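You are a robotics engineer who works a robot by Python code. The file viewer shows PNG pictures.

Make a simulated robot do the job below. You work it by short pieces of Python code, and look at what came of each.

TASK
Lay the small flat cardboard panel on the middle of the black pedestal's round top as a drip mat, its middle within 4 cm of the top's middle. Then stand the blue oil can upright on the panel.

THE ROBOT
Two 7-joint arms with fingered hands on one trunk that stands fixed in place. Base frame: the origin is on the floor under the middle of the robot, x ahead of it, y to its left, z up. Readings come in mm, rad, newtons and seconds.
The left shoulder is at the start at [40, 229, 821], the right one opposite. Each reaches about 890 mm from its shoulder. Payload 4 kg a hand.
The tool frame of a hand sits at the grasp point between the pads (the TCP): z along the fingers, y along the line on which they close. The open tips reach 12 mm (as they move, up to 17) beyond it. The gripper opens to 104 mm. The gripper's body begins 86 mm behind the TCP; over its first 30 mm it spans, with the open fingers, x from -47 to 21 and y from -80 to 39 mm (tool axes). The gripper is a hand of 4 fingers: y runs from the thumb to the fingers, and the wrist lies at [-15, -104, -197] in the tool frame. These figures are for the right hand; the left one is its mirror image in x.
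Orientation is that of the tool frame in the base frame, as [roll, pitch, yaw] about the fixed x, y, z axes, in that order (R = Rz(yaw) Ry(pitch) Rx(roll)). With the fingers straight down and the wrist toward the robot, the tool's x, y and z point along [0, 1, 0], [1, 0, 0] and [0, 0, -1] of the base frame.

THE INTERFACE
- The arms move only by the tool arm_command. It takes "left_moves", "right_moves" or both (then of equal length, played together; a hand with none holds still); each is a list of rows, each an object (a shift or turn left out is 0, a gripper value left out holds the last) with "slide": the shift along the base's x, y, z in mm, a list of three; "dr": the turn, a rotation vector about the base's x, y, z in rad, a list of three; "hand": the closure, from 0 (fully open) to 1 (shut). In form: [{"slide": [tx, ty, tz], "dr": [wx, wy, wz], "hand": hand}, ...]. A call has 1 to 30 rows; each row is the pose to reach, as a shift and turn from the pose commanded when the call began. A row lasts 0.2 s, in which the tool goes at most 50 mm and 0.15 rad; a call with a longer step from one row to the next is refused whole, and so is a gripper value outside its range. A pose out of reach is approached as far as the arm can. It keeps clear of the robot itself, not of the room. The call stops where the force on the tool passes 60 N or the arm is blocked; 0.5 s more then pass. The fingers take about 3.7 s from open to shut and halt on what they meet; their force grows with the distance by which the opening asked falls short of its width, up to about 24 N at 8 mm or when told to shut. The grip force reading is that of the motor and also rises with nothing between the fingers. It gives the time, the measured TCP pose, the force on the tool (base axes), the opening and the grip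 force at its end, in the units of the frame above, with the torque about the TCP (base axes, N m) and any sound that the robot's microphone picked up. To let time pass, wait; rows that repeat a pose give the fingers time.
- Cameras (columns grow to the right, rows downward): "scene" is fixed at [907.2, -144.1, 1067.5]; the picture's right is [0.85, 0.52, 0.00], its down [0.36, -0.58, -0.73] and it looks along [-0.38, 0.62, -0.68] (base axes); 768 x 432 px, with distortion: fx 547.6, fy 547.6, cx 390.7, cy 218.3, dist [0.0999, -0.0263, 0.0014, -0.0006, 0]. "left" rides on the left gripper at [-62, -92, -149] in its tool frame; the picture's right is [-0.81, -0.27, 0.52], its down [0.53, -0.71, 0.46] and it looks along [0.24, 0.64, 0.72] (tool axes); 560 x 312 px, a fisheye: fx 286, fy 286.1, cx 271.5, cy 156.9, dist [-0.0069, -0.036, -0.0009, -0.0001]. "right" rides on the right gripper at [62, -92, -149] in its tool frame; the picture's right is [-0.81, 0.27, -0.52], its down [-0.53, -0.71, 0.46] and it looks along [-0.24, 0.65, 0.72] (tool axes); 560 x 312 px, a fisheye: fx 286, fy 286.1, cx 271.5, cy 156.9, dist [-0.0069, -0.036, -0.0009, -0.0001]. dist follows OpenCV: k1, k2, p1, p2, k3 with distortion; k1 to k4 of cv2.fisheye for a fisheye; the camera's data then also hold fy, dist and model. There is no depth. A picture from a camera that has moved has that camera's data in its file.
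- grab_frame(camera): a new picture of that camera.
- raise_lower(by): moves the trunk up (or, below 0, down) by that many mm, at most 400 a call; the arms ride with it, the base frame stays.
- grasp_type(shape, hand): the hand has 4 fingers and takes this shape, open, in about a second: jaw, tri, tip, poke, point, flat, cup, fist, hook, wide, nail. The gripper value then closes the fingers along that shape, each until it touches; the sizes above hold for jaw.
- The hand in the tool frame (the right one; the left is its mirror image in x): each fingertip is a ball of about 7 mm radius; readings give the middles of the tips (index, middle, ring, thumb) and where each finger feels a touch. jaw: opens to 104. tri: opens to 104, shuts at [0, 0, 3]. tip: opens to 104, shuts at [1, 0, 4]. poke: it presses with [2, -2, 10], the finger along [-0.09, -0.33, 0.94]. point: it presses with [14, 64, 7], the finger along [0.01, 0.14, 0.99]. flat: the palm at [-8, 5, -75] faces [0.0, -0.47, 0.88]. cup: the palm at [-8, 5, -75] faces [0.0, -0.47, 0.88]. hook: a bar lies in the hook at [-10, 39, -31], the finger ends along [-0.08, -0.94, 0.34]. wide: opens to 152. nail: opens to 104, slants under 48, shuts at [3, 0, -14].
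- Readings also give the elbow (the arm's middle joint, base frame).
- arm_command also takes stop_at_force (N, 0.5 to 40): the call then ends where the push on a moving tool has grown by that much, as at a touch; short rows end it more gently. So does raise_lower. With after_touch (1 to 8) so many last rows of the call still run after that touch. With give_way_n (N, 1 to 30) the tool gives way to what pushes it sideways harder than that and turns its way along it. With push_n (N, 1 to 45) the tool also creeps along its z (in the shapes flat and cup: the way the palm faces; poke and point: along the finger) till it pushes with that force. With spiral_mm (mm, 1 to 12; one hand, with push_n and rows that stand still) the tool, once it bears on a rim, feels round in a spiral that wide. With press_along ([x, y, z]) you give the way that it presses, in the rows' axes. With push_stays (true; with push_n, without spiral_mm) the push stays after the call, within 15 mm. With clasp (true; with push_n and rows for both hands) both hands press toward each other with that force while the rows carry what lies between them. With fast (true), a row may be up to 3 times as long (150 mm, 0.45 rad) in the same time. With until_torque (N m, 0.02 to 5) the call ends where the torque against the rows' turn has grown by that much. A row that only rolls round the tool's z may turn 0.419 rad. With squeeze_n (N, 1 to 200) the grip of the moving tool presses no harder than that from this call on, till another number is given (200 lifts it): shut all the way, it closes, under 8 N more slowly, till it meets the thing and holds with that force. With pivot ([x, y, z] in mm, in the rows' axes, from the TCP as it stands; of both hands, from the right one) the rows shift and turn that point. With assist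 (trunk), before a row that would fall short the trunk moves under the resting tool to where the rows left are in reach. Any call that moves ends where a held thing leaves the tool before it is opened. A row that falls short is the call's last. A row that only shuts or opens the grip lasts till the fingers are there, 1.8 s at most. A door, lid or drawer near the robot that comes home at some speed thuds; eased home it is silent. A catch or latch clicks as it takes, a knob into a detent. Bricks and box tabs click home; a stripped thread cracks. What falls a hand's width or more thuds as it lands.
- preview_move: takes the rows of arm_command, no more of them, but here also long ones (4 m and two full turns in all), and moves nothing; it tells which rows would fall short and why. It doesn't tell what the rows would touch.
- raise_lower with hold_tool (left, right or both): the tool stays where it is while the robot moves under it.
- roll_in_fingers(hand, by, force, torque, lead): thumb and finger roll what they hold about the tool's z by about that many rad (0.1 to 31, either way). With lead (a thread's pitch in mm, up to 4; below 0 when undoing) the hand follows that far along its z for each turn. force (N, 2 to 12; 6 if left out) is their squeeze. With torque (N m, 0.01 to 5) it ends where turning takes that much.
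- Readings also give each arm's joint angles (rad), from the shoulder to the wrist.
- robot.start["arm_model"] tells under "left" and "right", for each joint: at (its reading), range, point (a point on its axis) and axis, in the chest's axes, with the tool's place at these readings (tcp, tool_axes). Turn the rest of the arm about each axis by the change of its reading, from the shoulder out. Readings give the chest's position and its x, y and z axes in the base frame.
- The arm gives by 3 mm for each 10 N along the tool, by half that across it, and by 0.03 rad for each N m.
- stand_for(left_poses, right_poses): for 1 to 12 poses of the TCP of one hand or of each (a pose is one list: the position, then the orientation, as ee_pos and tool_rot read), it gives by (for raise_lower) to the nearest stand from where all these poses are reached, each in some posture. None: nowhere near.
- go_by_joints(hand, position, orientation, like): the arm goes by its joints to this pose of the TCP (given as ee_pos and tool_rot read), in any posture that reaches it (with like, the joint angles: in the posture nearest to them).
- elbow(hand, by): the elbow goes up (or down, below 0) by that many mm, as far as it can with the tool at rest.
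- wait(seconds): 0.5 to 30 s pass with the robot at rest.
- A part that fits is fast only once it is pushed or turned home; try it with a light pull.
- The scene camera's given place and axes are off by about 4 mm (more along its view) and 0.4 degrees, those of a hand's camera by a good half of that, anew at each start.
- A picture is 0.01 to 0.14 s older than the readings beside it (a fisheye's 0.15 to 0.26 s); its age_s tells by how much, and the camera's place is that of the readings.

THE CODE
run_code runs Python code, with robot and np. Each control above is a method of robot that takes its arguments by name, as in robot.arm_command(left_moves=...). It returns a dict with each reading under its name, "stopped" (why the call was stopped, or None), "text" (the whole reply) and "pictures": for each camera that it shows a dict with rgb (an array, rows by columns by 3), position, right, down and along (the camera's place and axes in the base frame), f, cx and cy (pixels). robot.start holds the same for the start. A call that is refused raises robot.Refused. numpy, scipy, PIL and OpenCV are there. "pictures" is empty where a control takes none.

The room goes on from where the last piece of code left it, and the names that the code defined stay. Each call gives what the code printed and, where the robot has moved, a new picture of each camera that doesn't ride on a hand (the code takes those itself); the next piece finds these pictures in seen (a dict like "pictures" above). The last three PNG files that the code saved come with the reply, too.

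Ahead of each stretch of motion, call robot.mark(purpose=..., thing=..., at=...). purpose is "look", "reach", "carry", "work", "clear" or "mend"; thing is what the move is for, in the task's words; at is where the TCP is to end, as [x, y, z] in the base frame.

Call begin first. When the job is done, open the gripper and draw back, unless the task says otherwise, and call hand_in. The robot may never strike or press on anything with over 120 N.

Request:
begin()

```text
The code runs in /workdir/runs/start0.
clock: 0.0
left_ee_pos: [337.0, 481.3, 638.3]
left_tool_rot: [-3.14, -0.002, 1.57]
left_force: [-0.2, 0.5, -0.5]
left_moment: [0.0, 0.0, 0.0]
left_gripper_width: 103.6
left_grip_force: 0.2
left_shape: jaw
left_fingertips: [[-5.9, 59.0, 2.7], [11.4, 58.7, 3.8], [28.6, 60.4, 0.1], [0.2, -59.0, 1.9]]
left_joint angles: [-0.433, 0.909, 0.981, 2.307, 1.223, -1.621, 0.154]
left_elbow: [-24.3, 515.3, 641.1]
right_ee_pos: [624.9, 28.4, 582.2]
right_tool_rot: [-3.14, 0.001, 1.571]
right_force: [-0.1, -0.7, 0.4]
right_moment: [-0.04, 0.03, -0.04]
right_gripper_width: 103.9
right_grip_force: 0.1
right_shape: jaw
right_fingertips: [[6.0, 57.4, 2.5], [-10.8, 59.6, 4.0], [-27.5, 60.1, 0.1], [0.0, -59.4, 1.6]]
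right_joint angles: [0.958, -0.007, -0.778, 1.473, 0.206, -1.691, 0.784]
right_elbow: [335.6, -204.9, 642.2]
trunk travel left (down, up): [-27.0, 480.0]
chest position: [11.9, -0.6, 820.8]
chest axes: [[0.9999, -0.0002, -0.0133], [0.0002, 1.0, 0.0], [0.0133, 0.0, 0.9999]]
at 0 s; pictures: scene
```

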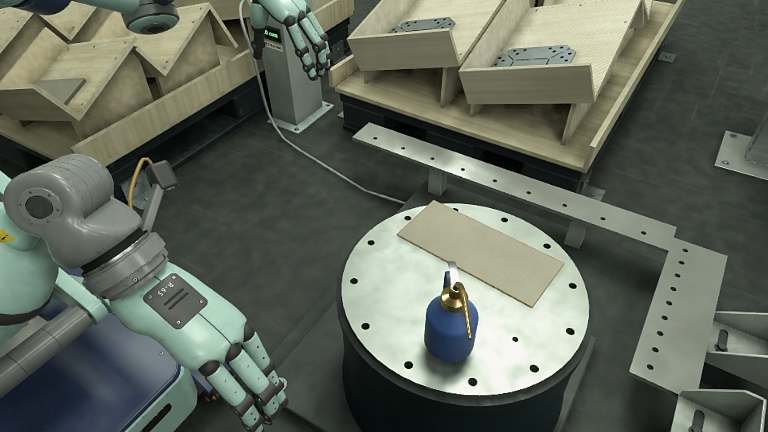

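```python
from PIL import Image
import cv2
print(robot.start.keys())
print(robot.start['arm_model'])
P={}
for c in ['scene','left','right']:
    r=robot.grab_frame(camera=c)
    p=r['pictures'][c]; P[c]=p
    print(c,{k:v for k,v in p.items() if k!='rgb'})
    im=Image.fromarray(p['rgb']); im.resize((im.width*2,im.height*2),Image.LANCZOS).save(c+'.png')
```

```text
dict_keys(['stopped', 'text', 'clock', 'left_ee_pos', 'left_tool_rot', 'left_force', 'left_moment', 'left_gripper_width', 'left_grip_force', 'left_shape', 'left_fingertips', 'left_joint angles', 'left_elbow', 'right_ee_pos', 'right_tool_rot', 'right_force', 'right_moment', 'right_gripper_width', 'right_grip_force', 'right_shape', 'right_fingertips', 'right_joint angles', 'right_elbow', 'trunk travel left (down, up)', 'chest position', 'chest axes', 'pictures', 'arm_model'])
{'left': {'at': [-0.43232, 0.91001, 0.98018, 2.30733, 1.22382, -1.62106, 0.15307], 'range': [[-1.15192, 2.96706], [-0.40143, 2.56563], [-2.56563, 2.56563], [0.03491, 2.51327], [-2.86234, 2.86234], [-2.00713, 2.00713], [-3.00197, 3.00197]], 'point': [[29.0, 157.9, 0.7], [29.0, 228.9, 0.7], [3.2, 310.5, -57.2], [-33.4, 516.4, -181.1], [51.8, 529.2, -120.2], [211.0, 496.4, 19.8], [245.2, 496.5, -23.3]], 'axis': [[0.0, -1.0, 0.0], [0.9135, 0.0, -0.4068], [0.2497, -0.7896, 0.5606], [0.5799, -0.3417, -0.7395], [-0.7422, 0.1527, -0.6526], [-0.1187, -0.9882, -0.0963], [-0.6215, -0.0017, 0.7834]], 'slides': [False, False, False, False, False, False, False], 'tcp': [320.3, 481.8, -174.8], 'tool_axes': [[-0.0008, 1.0, 0.0016], [0.9997, 0.0008, 0.0249], [0.0249, 0.0016, -0.9997]]}, 'right': {'at': [0.95906, -0.00681, -0.77911, 1.47253, 0.20665, -1.69175, 0.78295], 'range': [[-1.15192, 2.96706], [-0.40143, 2.56563], [-2.56563, 2.56563], [0.03491, 2.51327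], [-2.86234, 2.86234], [-2.00713, 2.00713], [-3.00197, 3.00197]], 'point': [[29.0, -158.0, 0.7], [29.0, -228.9, 0.7], [114.4, -228.2, -57.5], [325.8, -205.2, -175.4], [397.6, -136.4, -140.5], [499.8, 13.7, -26.2], [534.0, 13.7, -69.3]], 'axis': [[0.0, -1.0, 0.0], [-0.5633, 0.0, -0.8262], [0.8262, 0.0069, -0.5633], [0.3999, -0.7115, 0.5778], [0.476, 0.6999, 0.5325], [0.552, -0.7091, 0.4386], [0.6222, 0.0001, -0.7829]], 'slides': [False, False, False, False, False, False, False], 'tcp': [609.2, 28.8, -220.7], 'tool_axes': [[0.0003, 1.0, 0.0003], [0.9997, -0.0003, 0.0257], [0.0257, 0.0003, -0.9997]]}}
scene {'position': array([ 907.2, -144.1, 1067.5]), 'right': array([0.8539, 0.5204, 0.    ]), 'down': array([ 0.3564, -0.5848, -0.7286]), 'along': array([-0.3792,  0.6222, -0.6849]), 'f': 547.6, 'cx': 390.7, 'cy': 218.3, 'fy': 547.6, 'dist': array([ 0.0999, -0.0263,  0.0014, -0.0006,  0.    ]), 'model': 'radial', 'age_s': 0.073}
left {'position': array([245. , 419.7, 786.2]), 'right': array([-0.275 , -0.8093, -0.519 ]), 'down': array([-0.7144,  0.5333, -0.453 ]), 'along': array([ 0.6434,  0.2463, -0.7249]), 'f': 286.0, 'cx': 271.5, 'cy': 156.9, 'fy': 286.1, 'dist': array([-0.0069, -0.036 , -0.0009, -0.0001]), 'model': 'fisheye', 'age_s': 0.189}
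right {'position': array([533.1,  90.6, 733.4]), 'right': array([ 0.2763, -0.8109,  0.5159]), 'down': array([-0.7142, -0.5325, -0.4544]), 'along': array([ 0.6432, -0.2429, -0.7262]), 'f': 286.0, 'cx': 271.5, 'cy': 156.9, 'fy': 286.1, 'dist': array([-0.0069, -0.036 , -0.0009, -0.0001]), 'model': 'fisheye', 'age_s': 0.207}
at 0 s; pictures: scene.png, left.png, right.png
```

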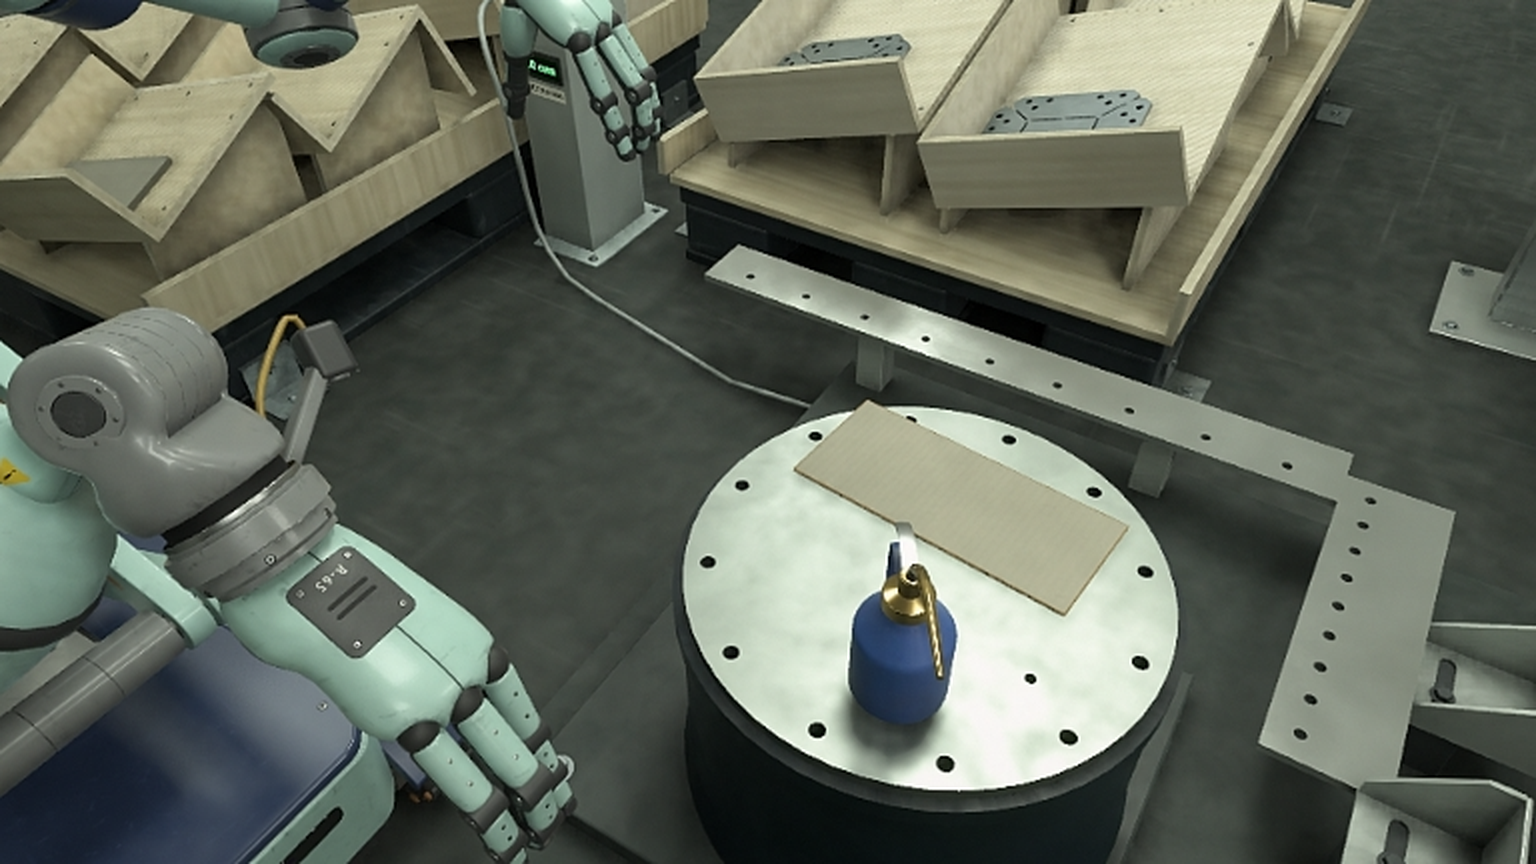

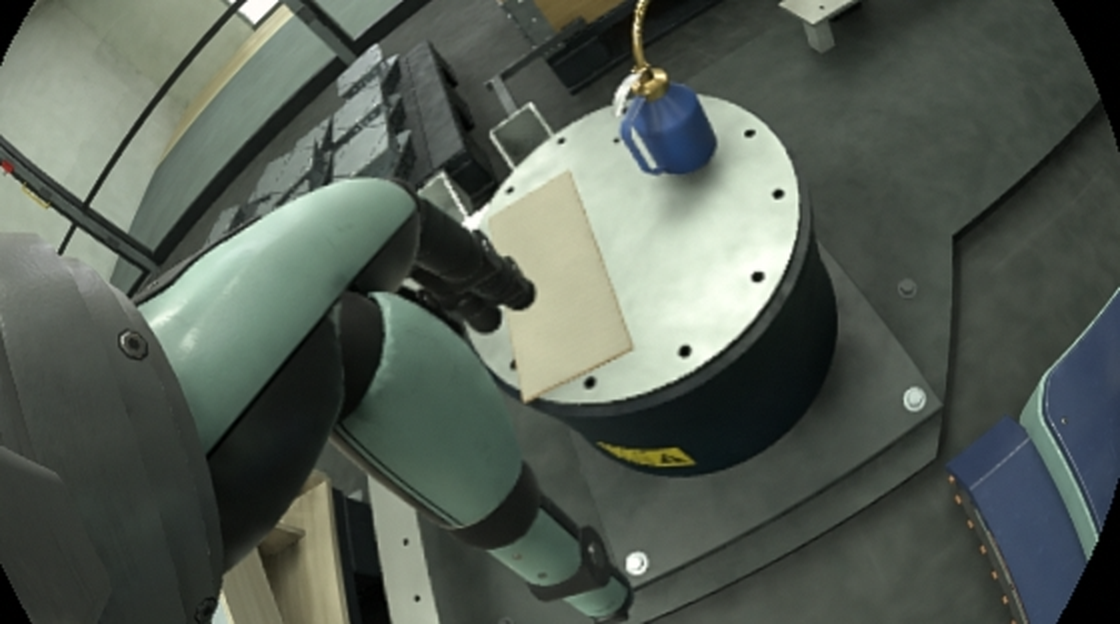

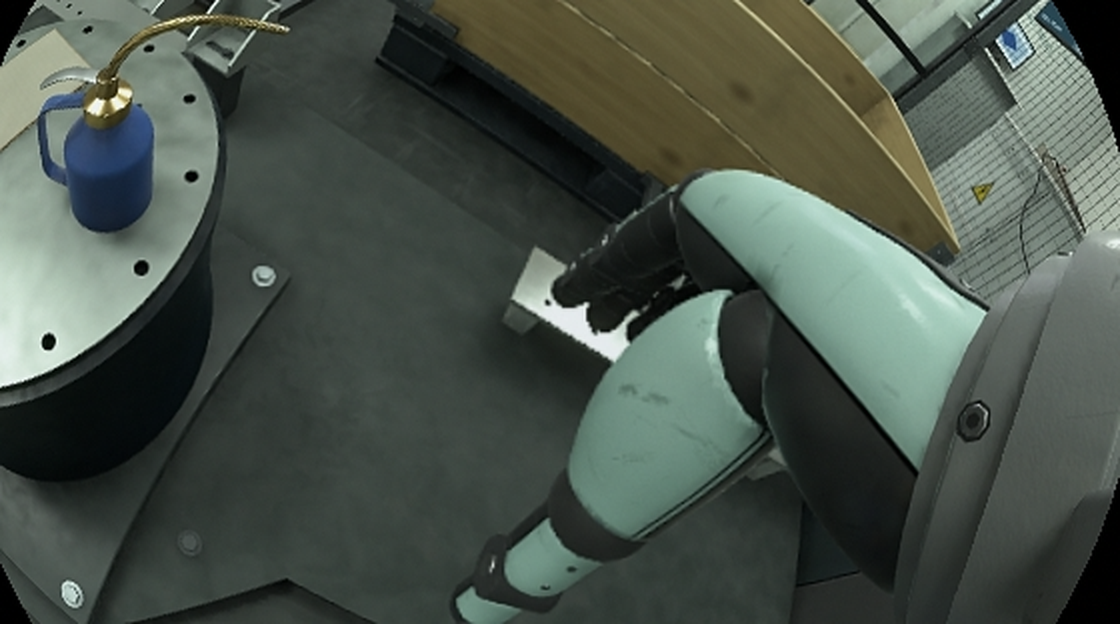

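```python
def ray(p,uv):
    K=np.array([[p['f'],0,p['cx']],[0,p['fy'],p['cy']],[0,0,1.]])
    pt=np.array(uv,float).reshape(1,1,2)
    if p['model']=='fisheye': n=cv2.fisheye.undistortPoints(pt,K,np.array(p['dist'],float)).ravel()
    else: n=cv2.undistortPoints(pt,K,np.array(p['dist'],float)).ravel()
    d=n[0]*np.array(p['right'])+n[1]*np.array(p['down'])+np.array(p['along'])
    return np.array(p['position'],float), d/np.linalg.norm(d)
def proj(p,X):
    X=np.atleast_2d(np.array(X,float))
    K=np.array([[p['f'],0,p['cx']],[0,p['fy'],p['cy']],[0,0,1.]])
    Rm=np.array([p['right'],p['down'],p['along']])
    c=(X-p['position'])@Rm.T
    if p['model']=='fisheye': uv,_=cv2.fisheye.projectPoints(c.reshape(-1,1,3),np.zeros(3),np.zeros(3),K,np.array(p['dist'],float))
    else: uv,_=cv2.projectPoints(c.reshape(-1,1,3),np.zeros(3),np.zeros(3),K,np.array(p['dist'],float))
    return uv.reshape(-1,2)
def onz(p,uv,z):
    o,d=ray(p,uv); return o+d*(z-o[2])/d[2]
def tri(obs):
    A=np.zeros((3,3));b=np.zeros(3);rs=[]
    for p,uv in obs:
        o,d=ray(p,uv);M=np.eye(3)-np.outer(d,d);A+=M;b+=M@o;rs.append((o,M))
    X=np.linalg.solve(A,b)
    return X,[round(float(np.linalg.norm(M@(X-o))),1) for o,M in rs]
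def crop(p,box,s,name,grid=10):
    x0,y0,x1,y1=box
    im=np.array(Image.fromarray(p['rgb']).crop(box).resize(((x1-x0)*s,(y1-y0)*s),Image.BICUBIC))
    for x in range((x0//grid+1)*grid,x1,grid):
        X=int((x-x0+.5)*s); cv2.line(im,(X,0),(X,8),(255,0,0),1)
        if x%(2*grid)==0: cv2.putText(im,str(x),(X-12,20),0,.4,(255,0,0),1)
    for y in range((y0//grid+1)*grid,y1,grid):
        Y=int((y-y0+.5)*s); cv2.line(im,(0,Y),(8,Y),(255,0,0),1)
        if y%(2*grid)==0: cv2.putText(im,str(y),(10,Y+4),0,.4,(255,0,0),1)
    Image.fromarray(im).save(name); return im
crop(P['scene'],(330,190,600,410),5,'a.png')
crop(P['left'],(220,0,420,220),5,'b.png')
crop(P['right'],(0,0,160,200),5,'c.png')
```

```text
at 0 s; pictures: a.png, b.png, c.png
```

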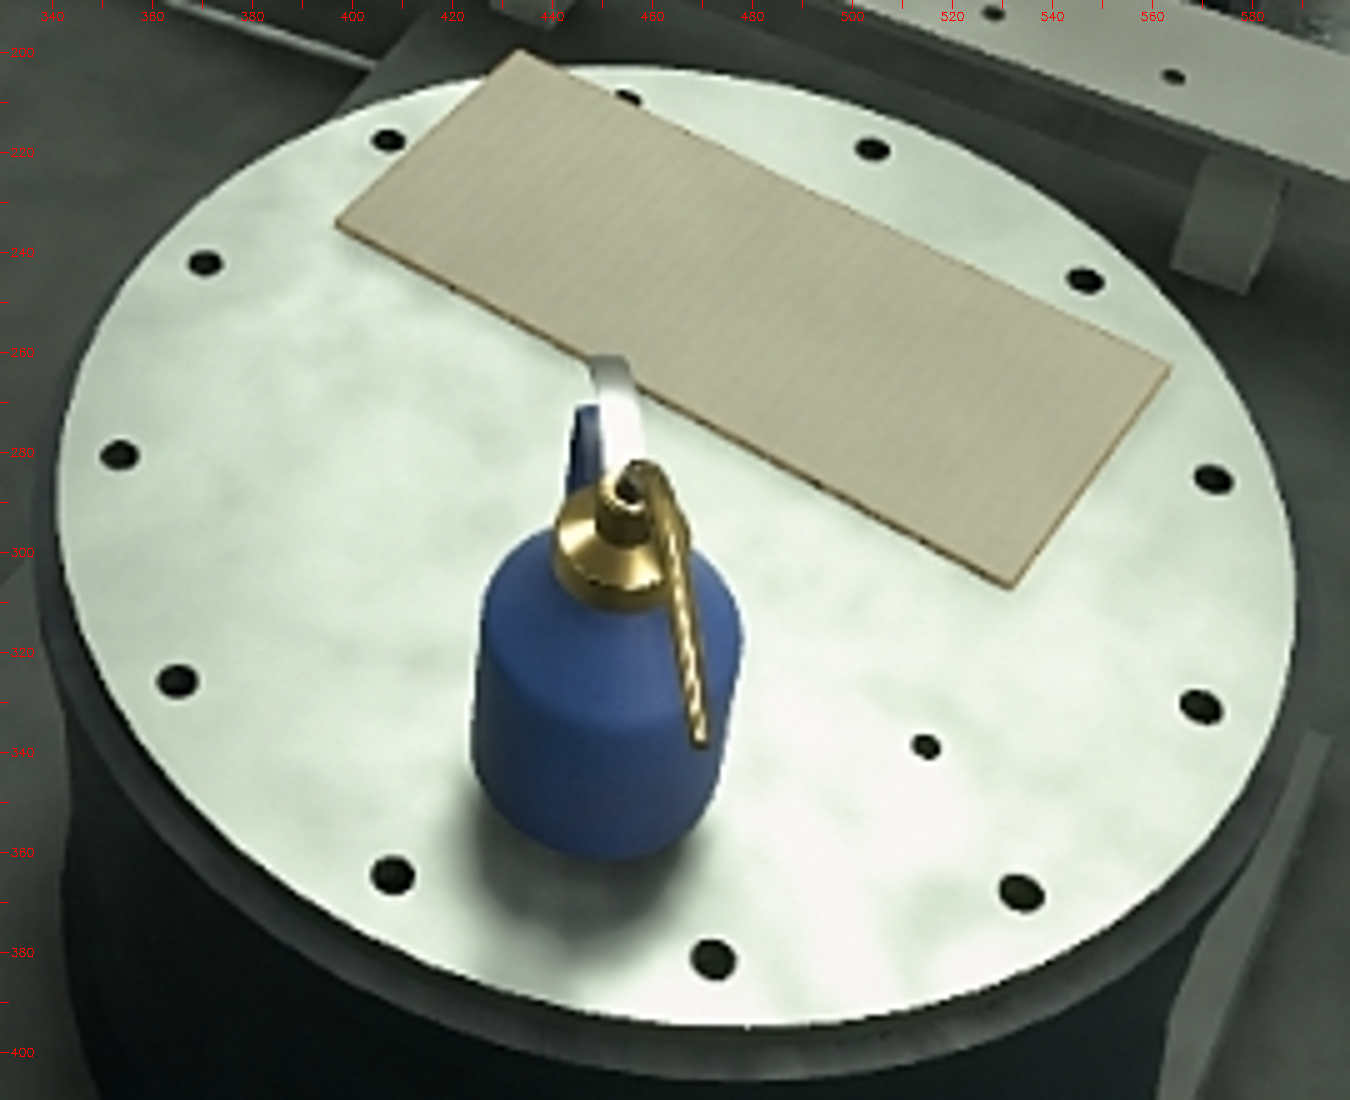

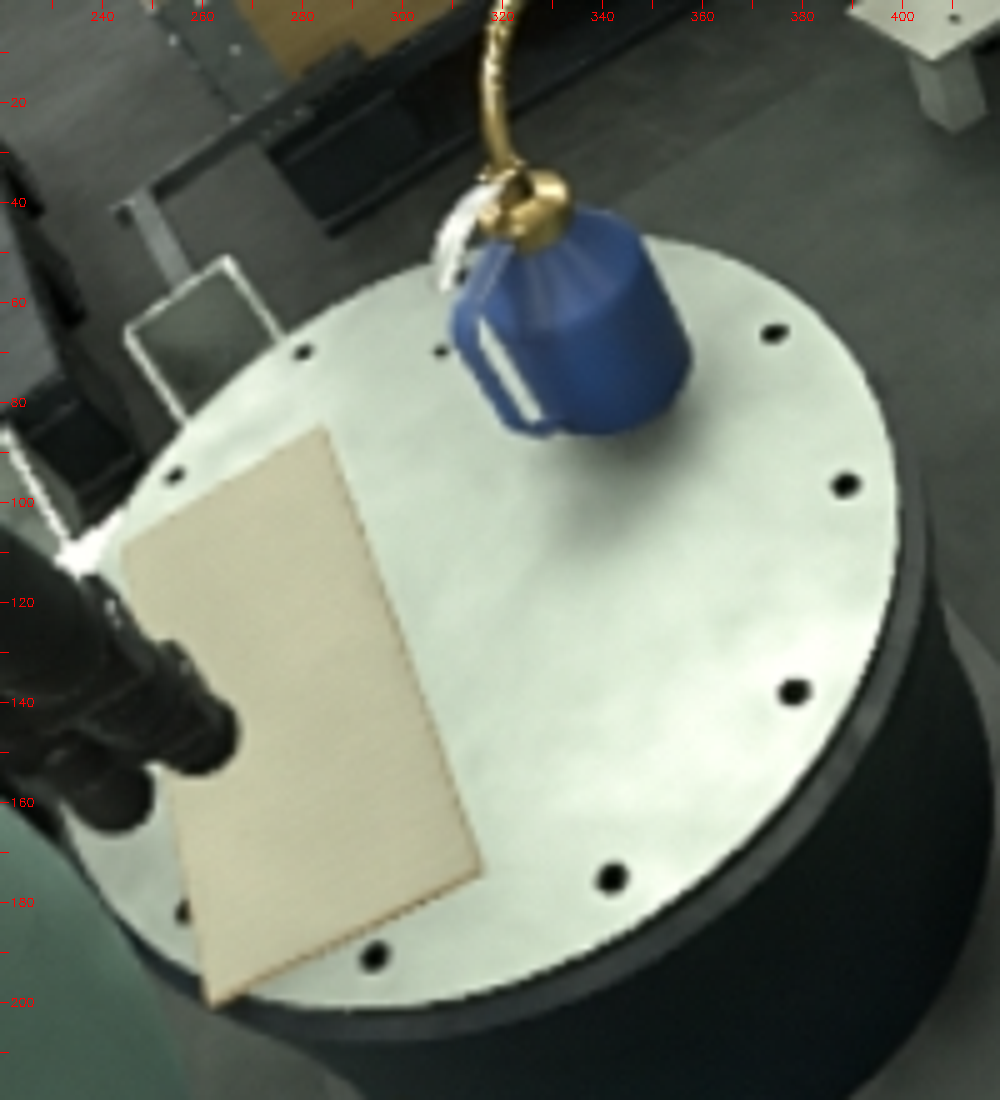

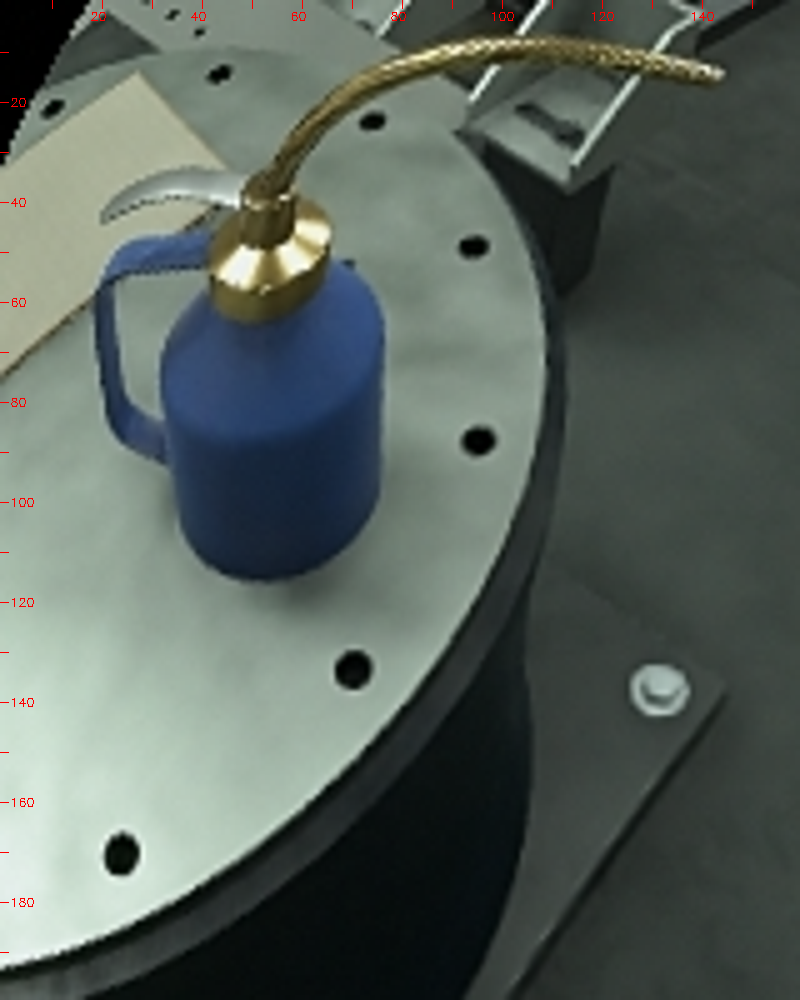

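```python
S=lambda x,y:(330+x/5-.5,190+y/5-.5)
L=lambda x,y:(220+x/5-.5,y/5-.5)
Rr=lambda x,y:(x/5-.5,y/5-.5)
s,l,r=P['scene'],P['left'],P['right']
F={
'h0':[(s,S(388,140)),(l,L(374,957))],
'h1':[(s,S(205,263)),(l,L(612,878))],
'h2':[(s,S(120,455)),(l,L(794,692))],
'h3':[(s,S(178,681)),(l,L(845,485)),(r,Rr(122,853))],
'h4':[(s,S(393,875)),(l,L(774,333)),(r,Rr(353,669))],
'h5':[(s,S(713,959)),(r,Rr(479,440))],
'h6':[(s,S(1022,892)),(r,Rr(473,246))],
'h7':[(s,S(1201,706)),(l,L(303,352)),(r,Rr(372,121))],
'h8':[(s,S(1213,479)),(l,L(175,475)),(r,Rr(219,74))],
'h9':[(s,S(1085,280)),(r,Rr(53,108))],
'hs':[(s,S(926,746)),(l,L(441,351))],
'cA':[(s,S(334,221)),(l,L(483,872))],
'cB':[(s,S(520,48)),(l,L(211,1005))],
'cC':[(s,S(1171,368)),(l,L(120,546))],
'cD':[(s,S(1011,584)),(l,L(323,424)),(r,Rr(138,71))],
'tip':[(s,S(700,745)),(r,Rr(724,75))],
'lever':[(s,S(608,358)),(l,L(445,290)),(r,Rr(103,220))],
'cap':[(s,S(625,492)),(l,L(512,183)),(r,Rr(266,192))],
}
X={}
for k,o in F.items():
    X[k],e=tri(o); print(k,X[k].round(1),e)
```

```text
h0 [531.1 546.1 338.9] [7.9, 7.9]
h1 [506.9 452.5 337.7] [7.7, 7.7]
h2 [532.7 359.1 336.7] [7.7, 7.7]
h3 [602.5 292.2 338.1] [9.6, 5.5, 4.3]
h4 [696.6 267.2 338.2] [9.4, 5.3, 4.4]
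h5 [787.8 285.6 346.1] [6.2, 6.2]
h6 [855.4 353.3 346.9] [6.2, 6.2]
h7 [882.5 454.3 340.3] [9.5, 5.3, 5.4]
h8 [856.5 546.9 341.4] [9.7, 5.3, 5.5]
h9 [785.4 598.3 352.7] [5.8, 5.8]
hs [814.3 394.2 336.5] [7.3, 7.3]
cA [537.4 494.1 340.6] [7.3, 7.3]
cB [550.2 616.5 342.3] [6.8, 6.8]
cC [827.7 587.8 340.8] [8.3, 8.3]
cD [795.  474.  377.1] [41.2, 14.2, 50.0]
tip [791.2 227.9 525.9] [5.5, 5.5]
lever [696.2 386.1 457.1] [6.9, 3.3, 4.1]
cap [726.9 337.4 464.2] [7.8, 3.7, 7.4]
at 0 s; pictures: none, as the robot has not moved
```

```python
from scipy.optimize import least_squares
from scipy.spatial.transform import Rotation as Rot
F['cC']=F['cC'][:2]+[(r,Rr(138,71))]; F['cD']=F['cD'][:2]
def refine(p,uv,w=5):
    g=p['rgb'].astype(float).mean(2); x,y=int(round(uv[0])),int(round(uv[1]))
    pa=g[y-w:y+w+1,x-w:x+w+1]; bg=np.percentile(pa,80); m=np.clip((bg*0.8-pa),0,None)
    yy,xx=np.mgrid[-w:w+1,-w:w+1]; m=m*((xx**2+yy**2)<=w*w+1)
    return (x+(m*xx).sum()/m.sum(),y+(m*yy).sum()/m.sum())
def adj(p,d):
    q=dict(p); Rm=Rot.from_rotvec(d[3:6]).as_matrix()
    q['position']=np.array(p['position'])+d[:3]
    for k in('right','down','along'): q[k]=Rm@np.array(p[k])
    return q
cams={'s':s,'l':l,'r':r}
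nm=lambda p:[k for k in cams if cams[k] is p][0]
OB=[(k,nm(p),uv) for k,o in F.items() for p,uv in o]
OB+= [('h10','s',S(872,149))]
for i,(k,c,uv) in enumerate(OB):
    if k[0]=='h':
        u2=refine(cams[c],uv,5 if c!='l' else 4)
        if np.hypot(u2[0]-uv[0],u2[1]-uv[1])<0.6: OB[i]=(k,c,u2)
free=['hs','cA','cB','cC','cD','tip','lever']
def unpack(v):
    C={c:adj(cams[c],v[6*i:6*i+6]) for i,c in enumerate('slr')}
    cx,cy,cz,rad,a0=v[18:23]
    pts={f'h{i}':np.array([cx+rad*np.cos(a0+i*np.pi/6),cy+rad*np.sin(a0+i*np.pi/6),cz]) for i in range(12)}
    for j,k in enumerate(free): pts[k]=v[23+3*j:26+3*j]
    return C,pts
def res(v):
    C,pts=unpack(v); out=[]
    for k,c,uv in OB:
        if k in pts: out+=list((proj(C[c],pts[k])[0]-uv)/(0.25 if k[0]=='h' else .6 if k[0]=='c' else 1.5))
    out+=list(v[:3]/3.5)+list(v[3:6]/np.radians(.35))
    for o in(6,12): out+=list(v[o:o+3]/2)+list(v[o+3:o+6]/np.radians(.25))
    return np.array(out)
v0=np.r_[np.zeros(18),695,452,340,187,np.radians(150),np.concatenate([X[k] if k!='cD' else [815,465,340] for k in free])]
sol=least_squares(res,v0,x_scale='jac'); v=sol.x
C,pts=unpack(v)
print(sol.cost)
for i in range(3): print(v[6*i:6*i+3].round(1),np.degrees(v[6*i+3:6*i+6]).round(2))
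print(v[18:23]); 
for k in free: print(k,pts[k].round(1))
print(np.sqrt(np.diag(np.linalg.inv(sol.jac.T@sol.jac)))[18:23])
for k,c,uv in OB:
    if k in pts: print(k,c,(proj(C[c],pts[k])[0]-uv).round(2),end='; ')
```

```text
9.981396784608922
[-0.3  3.1  1.3] [ 0.37 -0.22 -0.3 ]
[-1.4 -1.1  1.5] [-0.27 -0.   -0.16]
[ 1.5  0.1 -1.9] [-0.2   0.22  0.  ]
[697.58510484 454.70008683 340.28539421 187.58363454   2.61723095]
hs [817.2 394.6 340.5]
cA [540.8 496.2 343.3]
cB [554.5 619.5 343.9]
cC [832.1 588.5 343.9]
cD [817.8 465.4 344.7]
tip [794.4 232.9 523.4]
lever [698.3 386.9 457.6]
[1.90176915e+00 2.03478742e+00 2.77701618e+00 8.46797874e-01
 2.52169667e-03]
h0 s [ 0.01 -0.04]; h0 l [0.06 0.07]; h1 s [-0.01 -0.02]; h1 l [-0.04  0.06]; h2 s [0.05 0.02]; h2 l [0.04 0.01]; h3 s [ 0.04 -0.  ]; h3 l [-0.01 -0.1 ]; h3 r [ 0.05 -0.12]; h4 s [-0.04 -0.06]; h4 l [ 0.06 -0.07]; h4 r [0.01 0.03]; h5 s [-0.04  0.05]; h5 r [-0.03 -0.07]; h6 s [-0.08 -0.06]; h6 r [-0.09 -0.05]; h7 s [0.06 0.02]; h7 l [-0.03 -0.06]; h7 r [0.28 0.42]; h8 s [0.02 0.01]; h8 l [-0.05  0.06]; h8 r [-0.14 -0.17]; h9 s [ 0.05 -0.01]; h9 r [-0.12 -0.01]; hs s [ 0.04 -0.04]; hs l [0.09 0.01]; cA s [-0.12  0.09]; cA l [-0.15 -0.02]; cB s [-0.28  0.29]; cB l [-0.4  -0.06]; cC s [ 0.29 -0.29]; cC l [ 0.5  -0.05]; cC r [-0.13  0.13]; cD s [-0.11  0.11]; cD l [-0.24 -0.03]; tip s [ 0.13 -0.26]; tip r [0.17 0.28]; lever s [-0.9   0.58]; lever l [-0.84  0.36]; lever r [ 0.23 -0.48]; h10 s [-0.04  0.07];
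at 0 s; pictures: none, as the robot has not moved
```

```python
DS=v[:6].copy(); DL=v[6:12].copy(); DR=v[12:18].copy(); TOP=v[18:21].copy()
sc,lc,rc=C['s'],C['l'],C['r']
# average some frames for less grain
def avg(cam,n=6):
    ps=[robot.grab_frame(camera=cam)['pictures'][cam] for _ in range(n)]
    q=dict(ps[-1]); q['rgb']=np.mean([p['rgb'].astype(float) for p in ps],0).round().astype(np.uint8); return q
sc['rgb']=avg('scene',3)['rgb']; lc['rgb']=avg('left',3)['rgb']; rc['rgb']=avg('right',3)['rgb']
crop(sc,(410,250,500,370),9,'a.png')
crop(lc,(290,0,380,100),10,'b.png')
crop(rc,(10,0,150,125),9,'c.png')
```

```text
at 0 s; pictures: a.png, b.png, c.png
```

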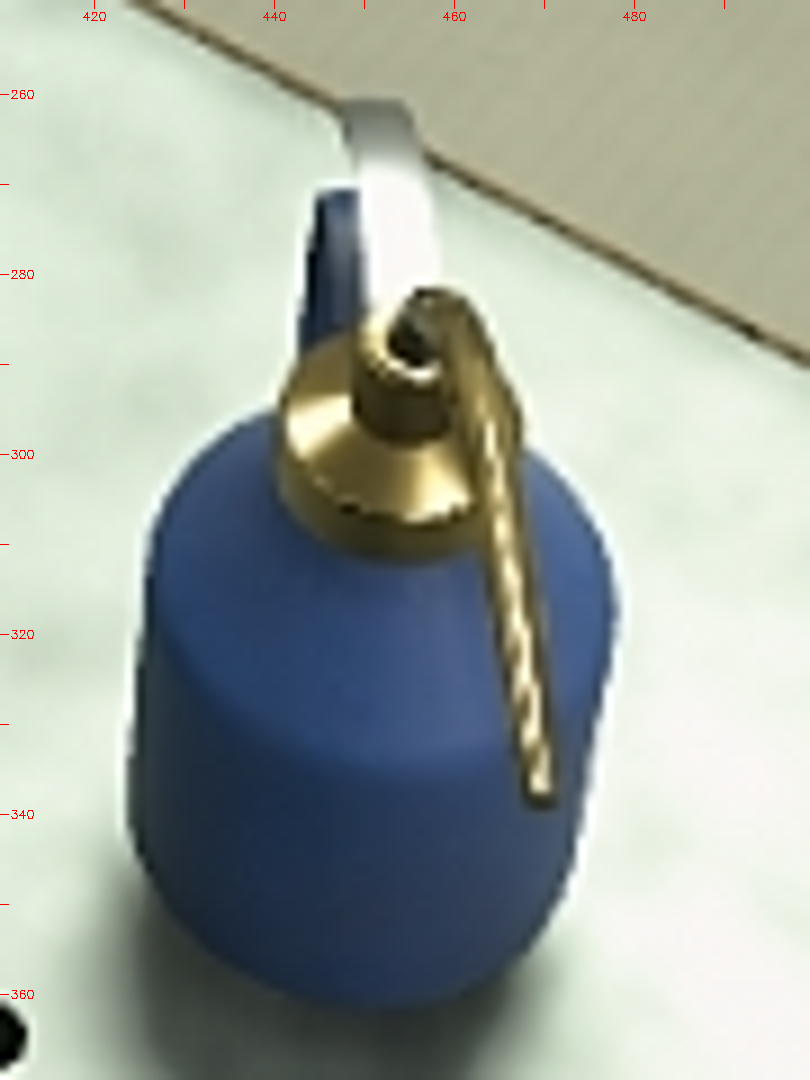

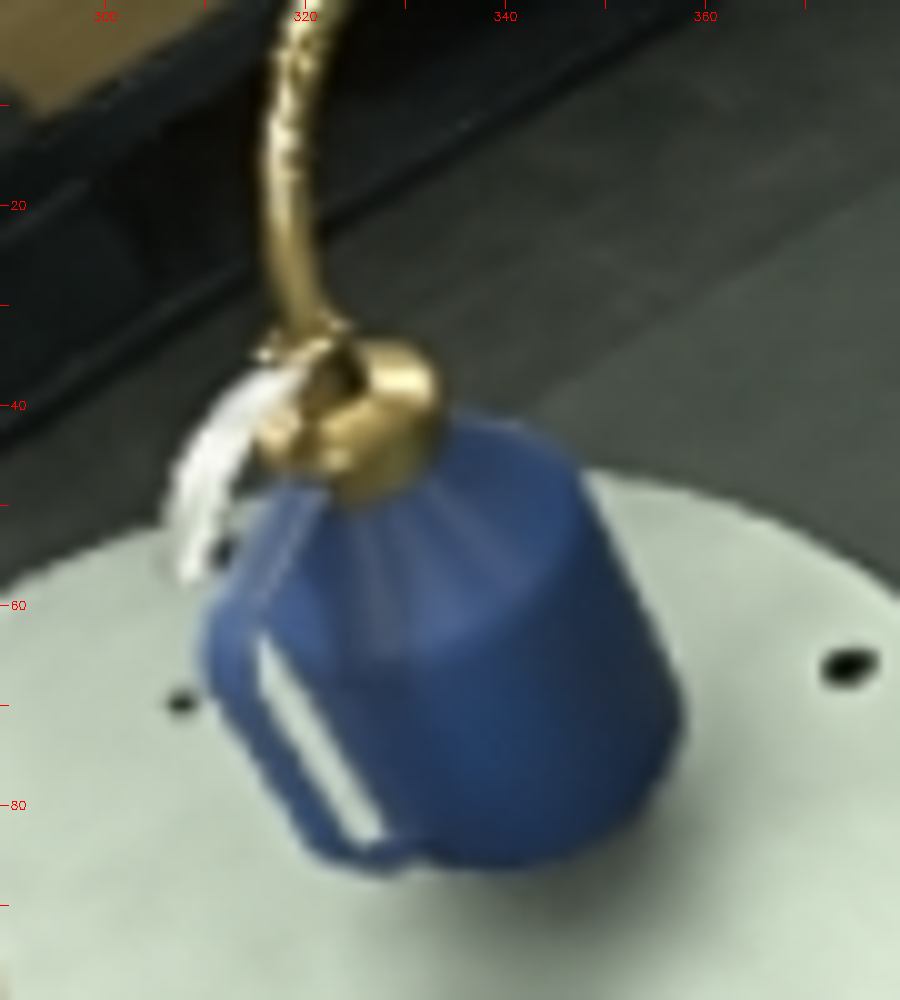

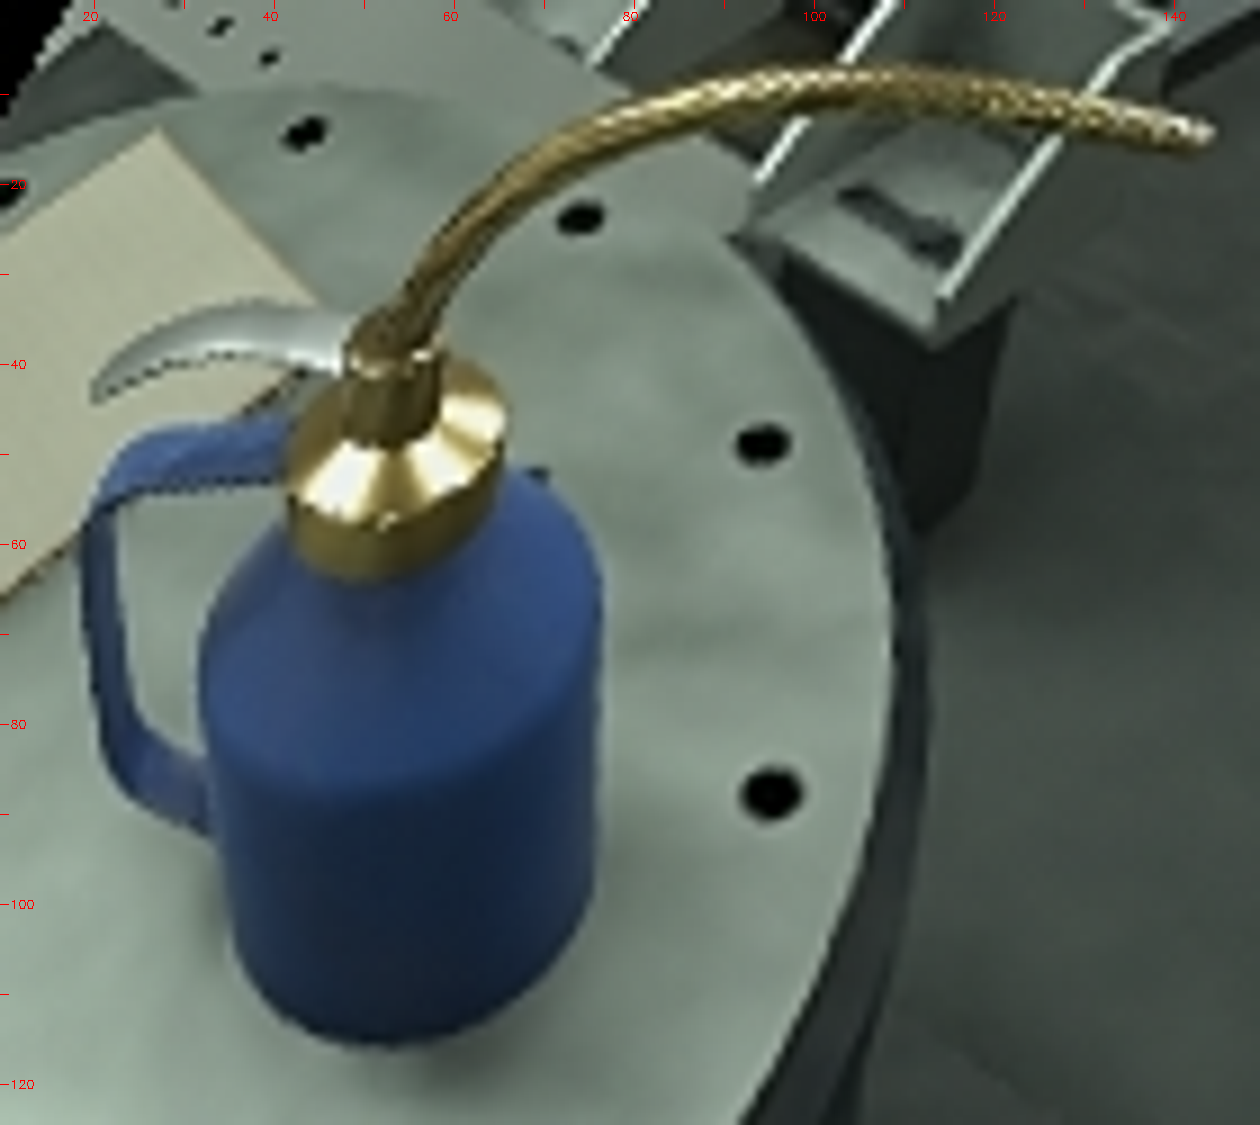

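```python
S=lambda x,y:(410+x/9-.5,250+y/9-.5)
L=lambda x,y:(290+x/10-.5,y/10-.5)
Rr=lambda x,y:(10+x/9-.5,y/9-.5)
sil=[(sc,S(141,620)),(sc,S(128,780)),(sc,S(613,660)),(sc,S(588,810)),(lc,L(600,510)),(lc,L(675,680)),(rc,Rr(205,760)),(rc,Rr(228,920)),(rc,Rr(603,640)),(rc,Rr(598,860))]
def f(v):
    o=[]
    for p,uv in sil:
        a,d=ray(p,uv); n=np.array([-d[1],d[0]]);n/=np.linalg.norm(n); o.append(abs(n@(v[:2]-a[:2]))-v[2])
    return o
so=least_squares(f,[728,340,37]); print(so.x,so.fun.round(2)); CAN=so.x[:2].copy(); RAD=so.x[2]
u=pts['tip'][:2]-pts['lever'][:2]; u/=np.linalg.norm(u); print(u,np.degrees(np.arctan2(u[1],u[0])))
n=np.array([-u[1],u[0],0])
def inplane(p,uv):
    a,d=ray(p,uv); t=(np.r_[CAN,0]-a)@n/(d@n); Xx=a+t*d; return np.array([(Xx[:2]-CAN)@u,Xx[2]]).round(1)
print('spout',[inplane(rc,Rr(*q)) for q in[(395,340),(440,265),(490,205),(560,152),(650,112),(760,88),(900,84),(1050,104),(1212,137)]])
print('handle',[inplane(rc,Rr(*q)) for q in[(285,450),(150,462),(100,540),(105,680),(135,770),(205,800)]])
print('lever',[inplane(rc,Rr(*q)) for q in[(340,345),(230,328),(100,390)]])
def oncyl(p,uv,R):
    a,d=ray(p,uv); q=a[:2]-CAN; A=d[:2]@d[:2];B=q@d[:2];Cc=q@q-R*R; t=(-B-np.sqrt(B*B-A*Cc))/A; return (a+t*d).round(1)
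print('shoulder',oncyl(rc,Rr(370,790),RAD),oncyl(sc,S(380,770),RAD),'bottom',oncyl(rc,Rr(390,1047),RAD),oncyl(sc,S(370,1008),RAD))
print('cap',oncyl(rc,Rr(370,580),18),oncyl(rc,Rr(375,525),18),oncyl(sc,S(395,563),18),oncyl(sc,S(398,515),18), 245/478*2*RAD*.97)
crop(sc,(230,0,350,100),9,'a.png')
crop(sc,(80,150,320,432),4,'b.png')
```

```text
[730.49965941 337.14926904  38.95277464] [ 0.24  0.32 -0.21  0.19  0.27 -0.84 -0.3   0.06  0.27  0.  ]
[ 0.52920075 -0.84849665] -58.04853113585291
spout [array([2.000e-01, 4.691e+02]), array([  7.7, 484.1]), array([ 15.5, 495.8]), array([ 26.3, 506.1]), array([ 39.8, 514.3]), array([ 55.9, 520.1]), array([ 76.3, 523.5]), array([ 98.2, 523.7]), array([122. , 522.7])]
handle [array([-20.7, 445.3]), array([-49. , 441.7]), array([-61.6, 423.7]), array([-64.3, 389.4]), array([-60.3, 365.7]), array([-44.6, 358.5])]
lever [array([-10. , 467.6]), array([-31.4, 470.2]), array([-59.2, 457.1])]
shoulder [702.  310.6 411.9] [747.1 301.9 410.3] bottom [700.8 312.  343.5] [750.3 303.6 343.3]
cap [716.4 325.9 436.4] [717.2 325.1 448. ] [738.1 320.8 436. ] [737.6 320.6 448.1] 38.732748507525386
at 0 s; pictures: a.png, b.png
```

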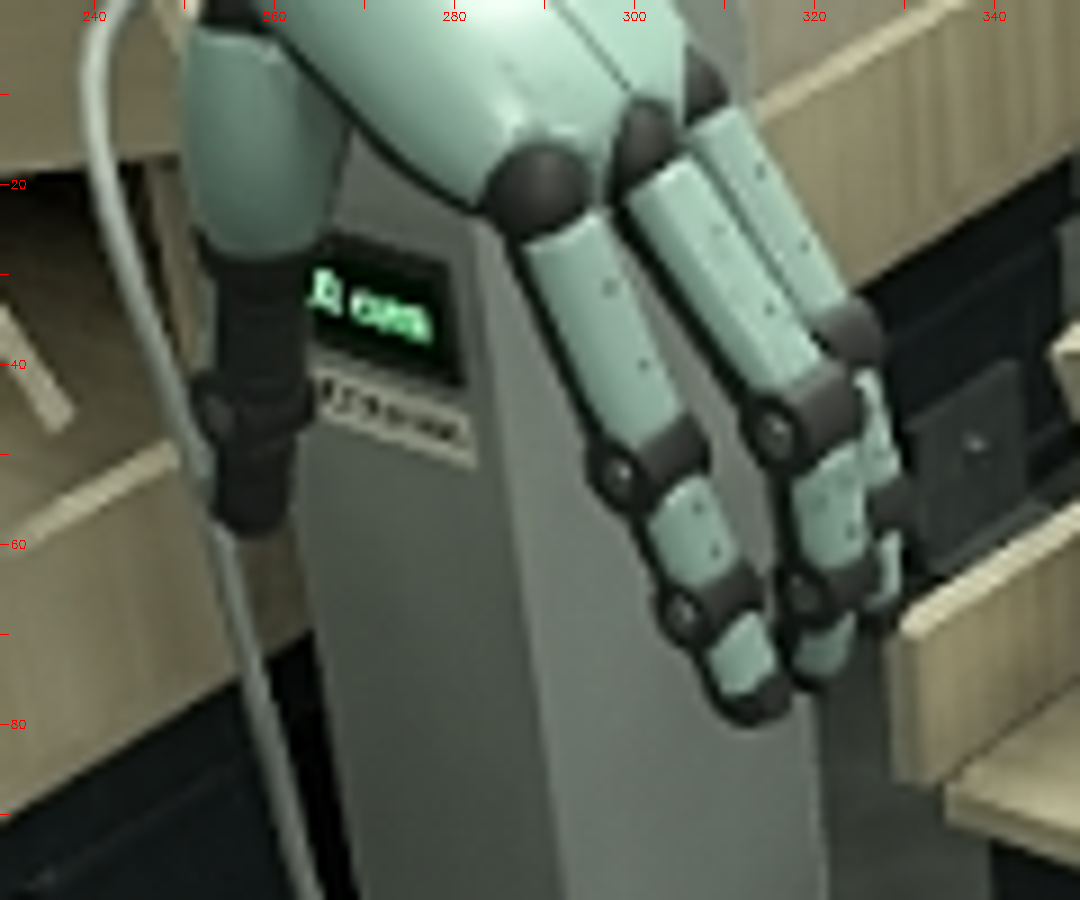

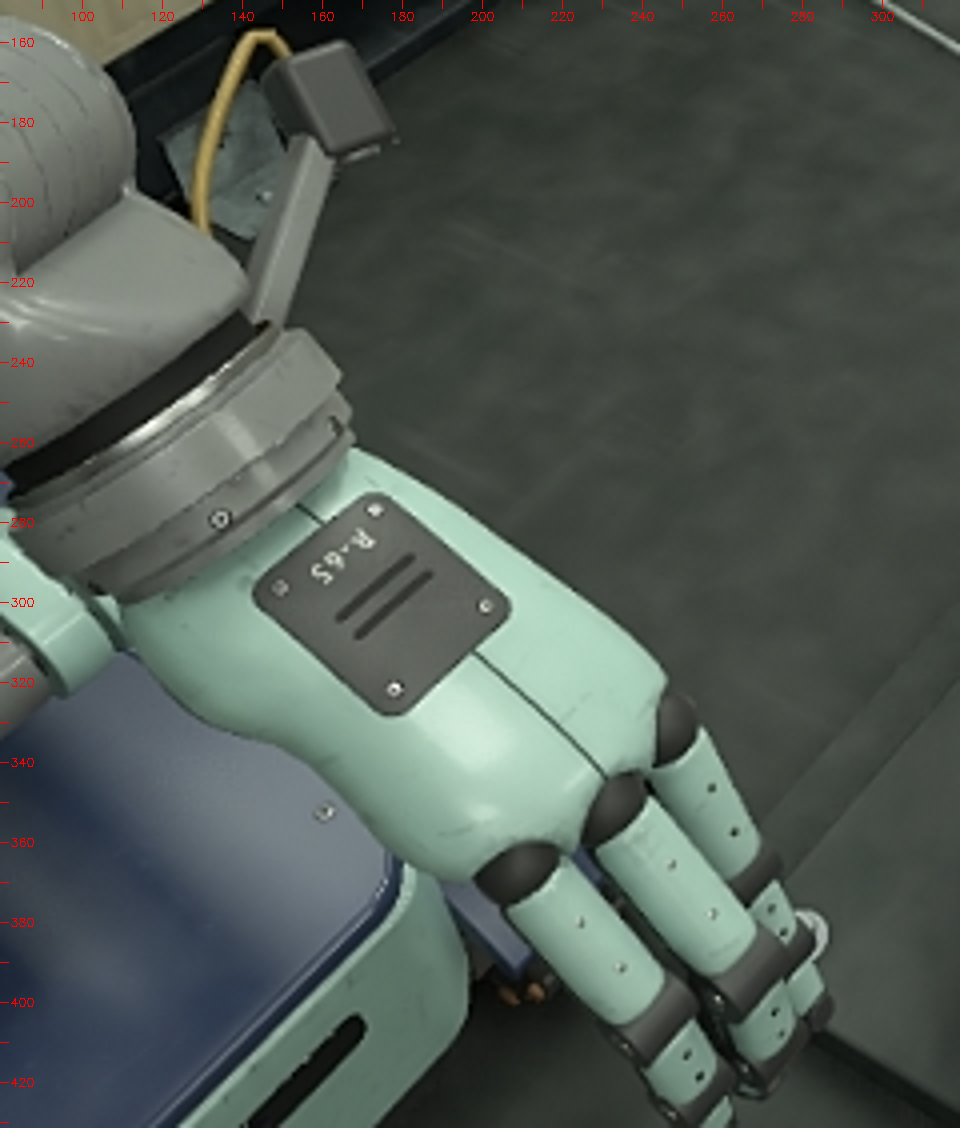

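```python
def Rdown(yaw):
    return Rot.from_euler('z',yaw,degrees=True)*Rot.from_matrix(np.array([[0,1,0],[1,0,0],[0,0,-1.]]).T)
def Rside(t,pitch):
    t=np.radians(t);p=np.radians(pitch)
    z=np.array([np.cos(t)*np.cos(p),np.sin(t)*np.cos(p),-np.sin(p)]); y=np.array([-np.sin(t),np.cos(t),0]); x=np.cross(y,z)
    return Rot.from_matrix(np.c_[x,y,z])
st=robot.start
p0=np.array(st['left_ee_pos']);R0=Rot.from_euler('xyz',st['left_tool_rot'])
def row(p,R,p0,R0,h=None):
    d={'slide':[float(a) for a in np.array(p)-p0],'dr':[float(a) for a in (R*R0.inv()).as_rotvec()]}
    if h is not None: d['hand']=float(h)
    return d
seq=[([630,542,380],Rdown(8)),([630,542,354],Rdown(8)),([641,454,354],Rdown(8)),([641,460,420],Rdown(8)),([670,434,440],Rside(-58,20)),([730,337,395],Rside(-58,20)),([730,337,430],Rside(-58,20)),([697,455,430],Rside(-38,20)),([697,455,398],Rside(-38,20)),([610,523,440],Rside(-38,20))]
print(robot.preview_move(left_moves=[row(p,R,p0,R0) for p,R in seq])['text'])
for p,R in seq:
    print(p,robot.stand_for(left_poses=[list(map(float,list(p)+list(R.as_euler('xyz'))))])['text'])
AM=st['arm_model']['left']
def fk(q,chest=None,ax=None):
    chest=np.array(st['chest position']) if chest is None else np.array(chest); ax=np.array(st['chest axes']).T if ax is None else np.array(ax).T
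    Rm=np.eye(3);t=np.zeros(3);J=[]
    for i in range(7):
        pt=np.array(AM['point'][i]);a=np.array(AM['axis'][i]);J.append(chest+ax@(Rm@pt+t))
        Ri=Rot.from_rotvec(a/np.linalg.norm(a)*(q[i]-AM['at'][i])).as_matrix()
        t=t+Rm@(pt-Ri@pt);Rm=Rm@Ri
    return chest+ax@(Rm@np.array(AM['tcp'])+t),ax@Rm@np.array(AM['tool_axes']).T,np.array(J)
print(fk(st['left_joint angles']))
# check scene calibration on the left fingertips
tips=p0+R0.apply(np.array(st['left_fingertips']))
im=crop(sc,(230,0,350,100),9,'a.png')
for uv in proj(sc,tips): cv2.circle(im,(int((uv[0]-230+.5)*9),int((uv[1]+.5)*9)),38,(255,0,0),1)
Image.fromarray(im).save('a.png')
```

```text
every row is in reach
left fingertips at the last pose, as now bent (base frame): [[649.0, 566.0, 444.0], [645.0, 570.0, 428.0], [638.0, 577.0, 413.0], [574.0, 476.0, 439.0]]
[630, 542, 380] by: 0.0
[630, 542, 354] by: None
[641, 454, 354] by: 0.0
[641, 460, 420] by: 0.0
[670, 434, 440] by: None
[730, 337, 395] by: None
[730, 337, 430] by: None
[697, 455, 430] by: 0.0
[697, 455, 398] by: None
[610, 523, 440] by: 0.0
(array([329.77425865, 481.49328148, 641.55516766]), array([[-2.96323607e-03,  9.99926608e-01,  1.16391128e-02],
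       [ 9.99996945e-01,  2.99441820e-03,  7.69119406e-04],
       [ 7.56760601e-04,  1.16400836e-02, -9.99931745e-01]]), array([[ 40.93799   , 157.2942    , 821.11423   ],
       [ 40.95219   , 228.2942    , 821.11423   ],
       [ 14.32731596, 309.83531101, 763.50645729],
       [-24.06104025, 515.62175819, 639.96159983],
       [ 61.93718688, 528.55506346, 699.69831989],
       [223.03365776, 496.02800437, 837.57266804],
       [256.65850609, 496.1641622 , 794.02337275]]))
at 0 s; pictures: scene, a.png
```

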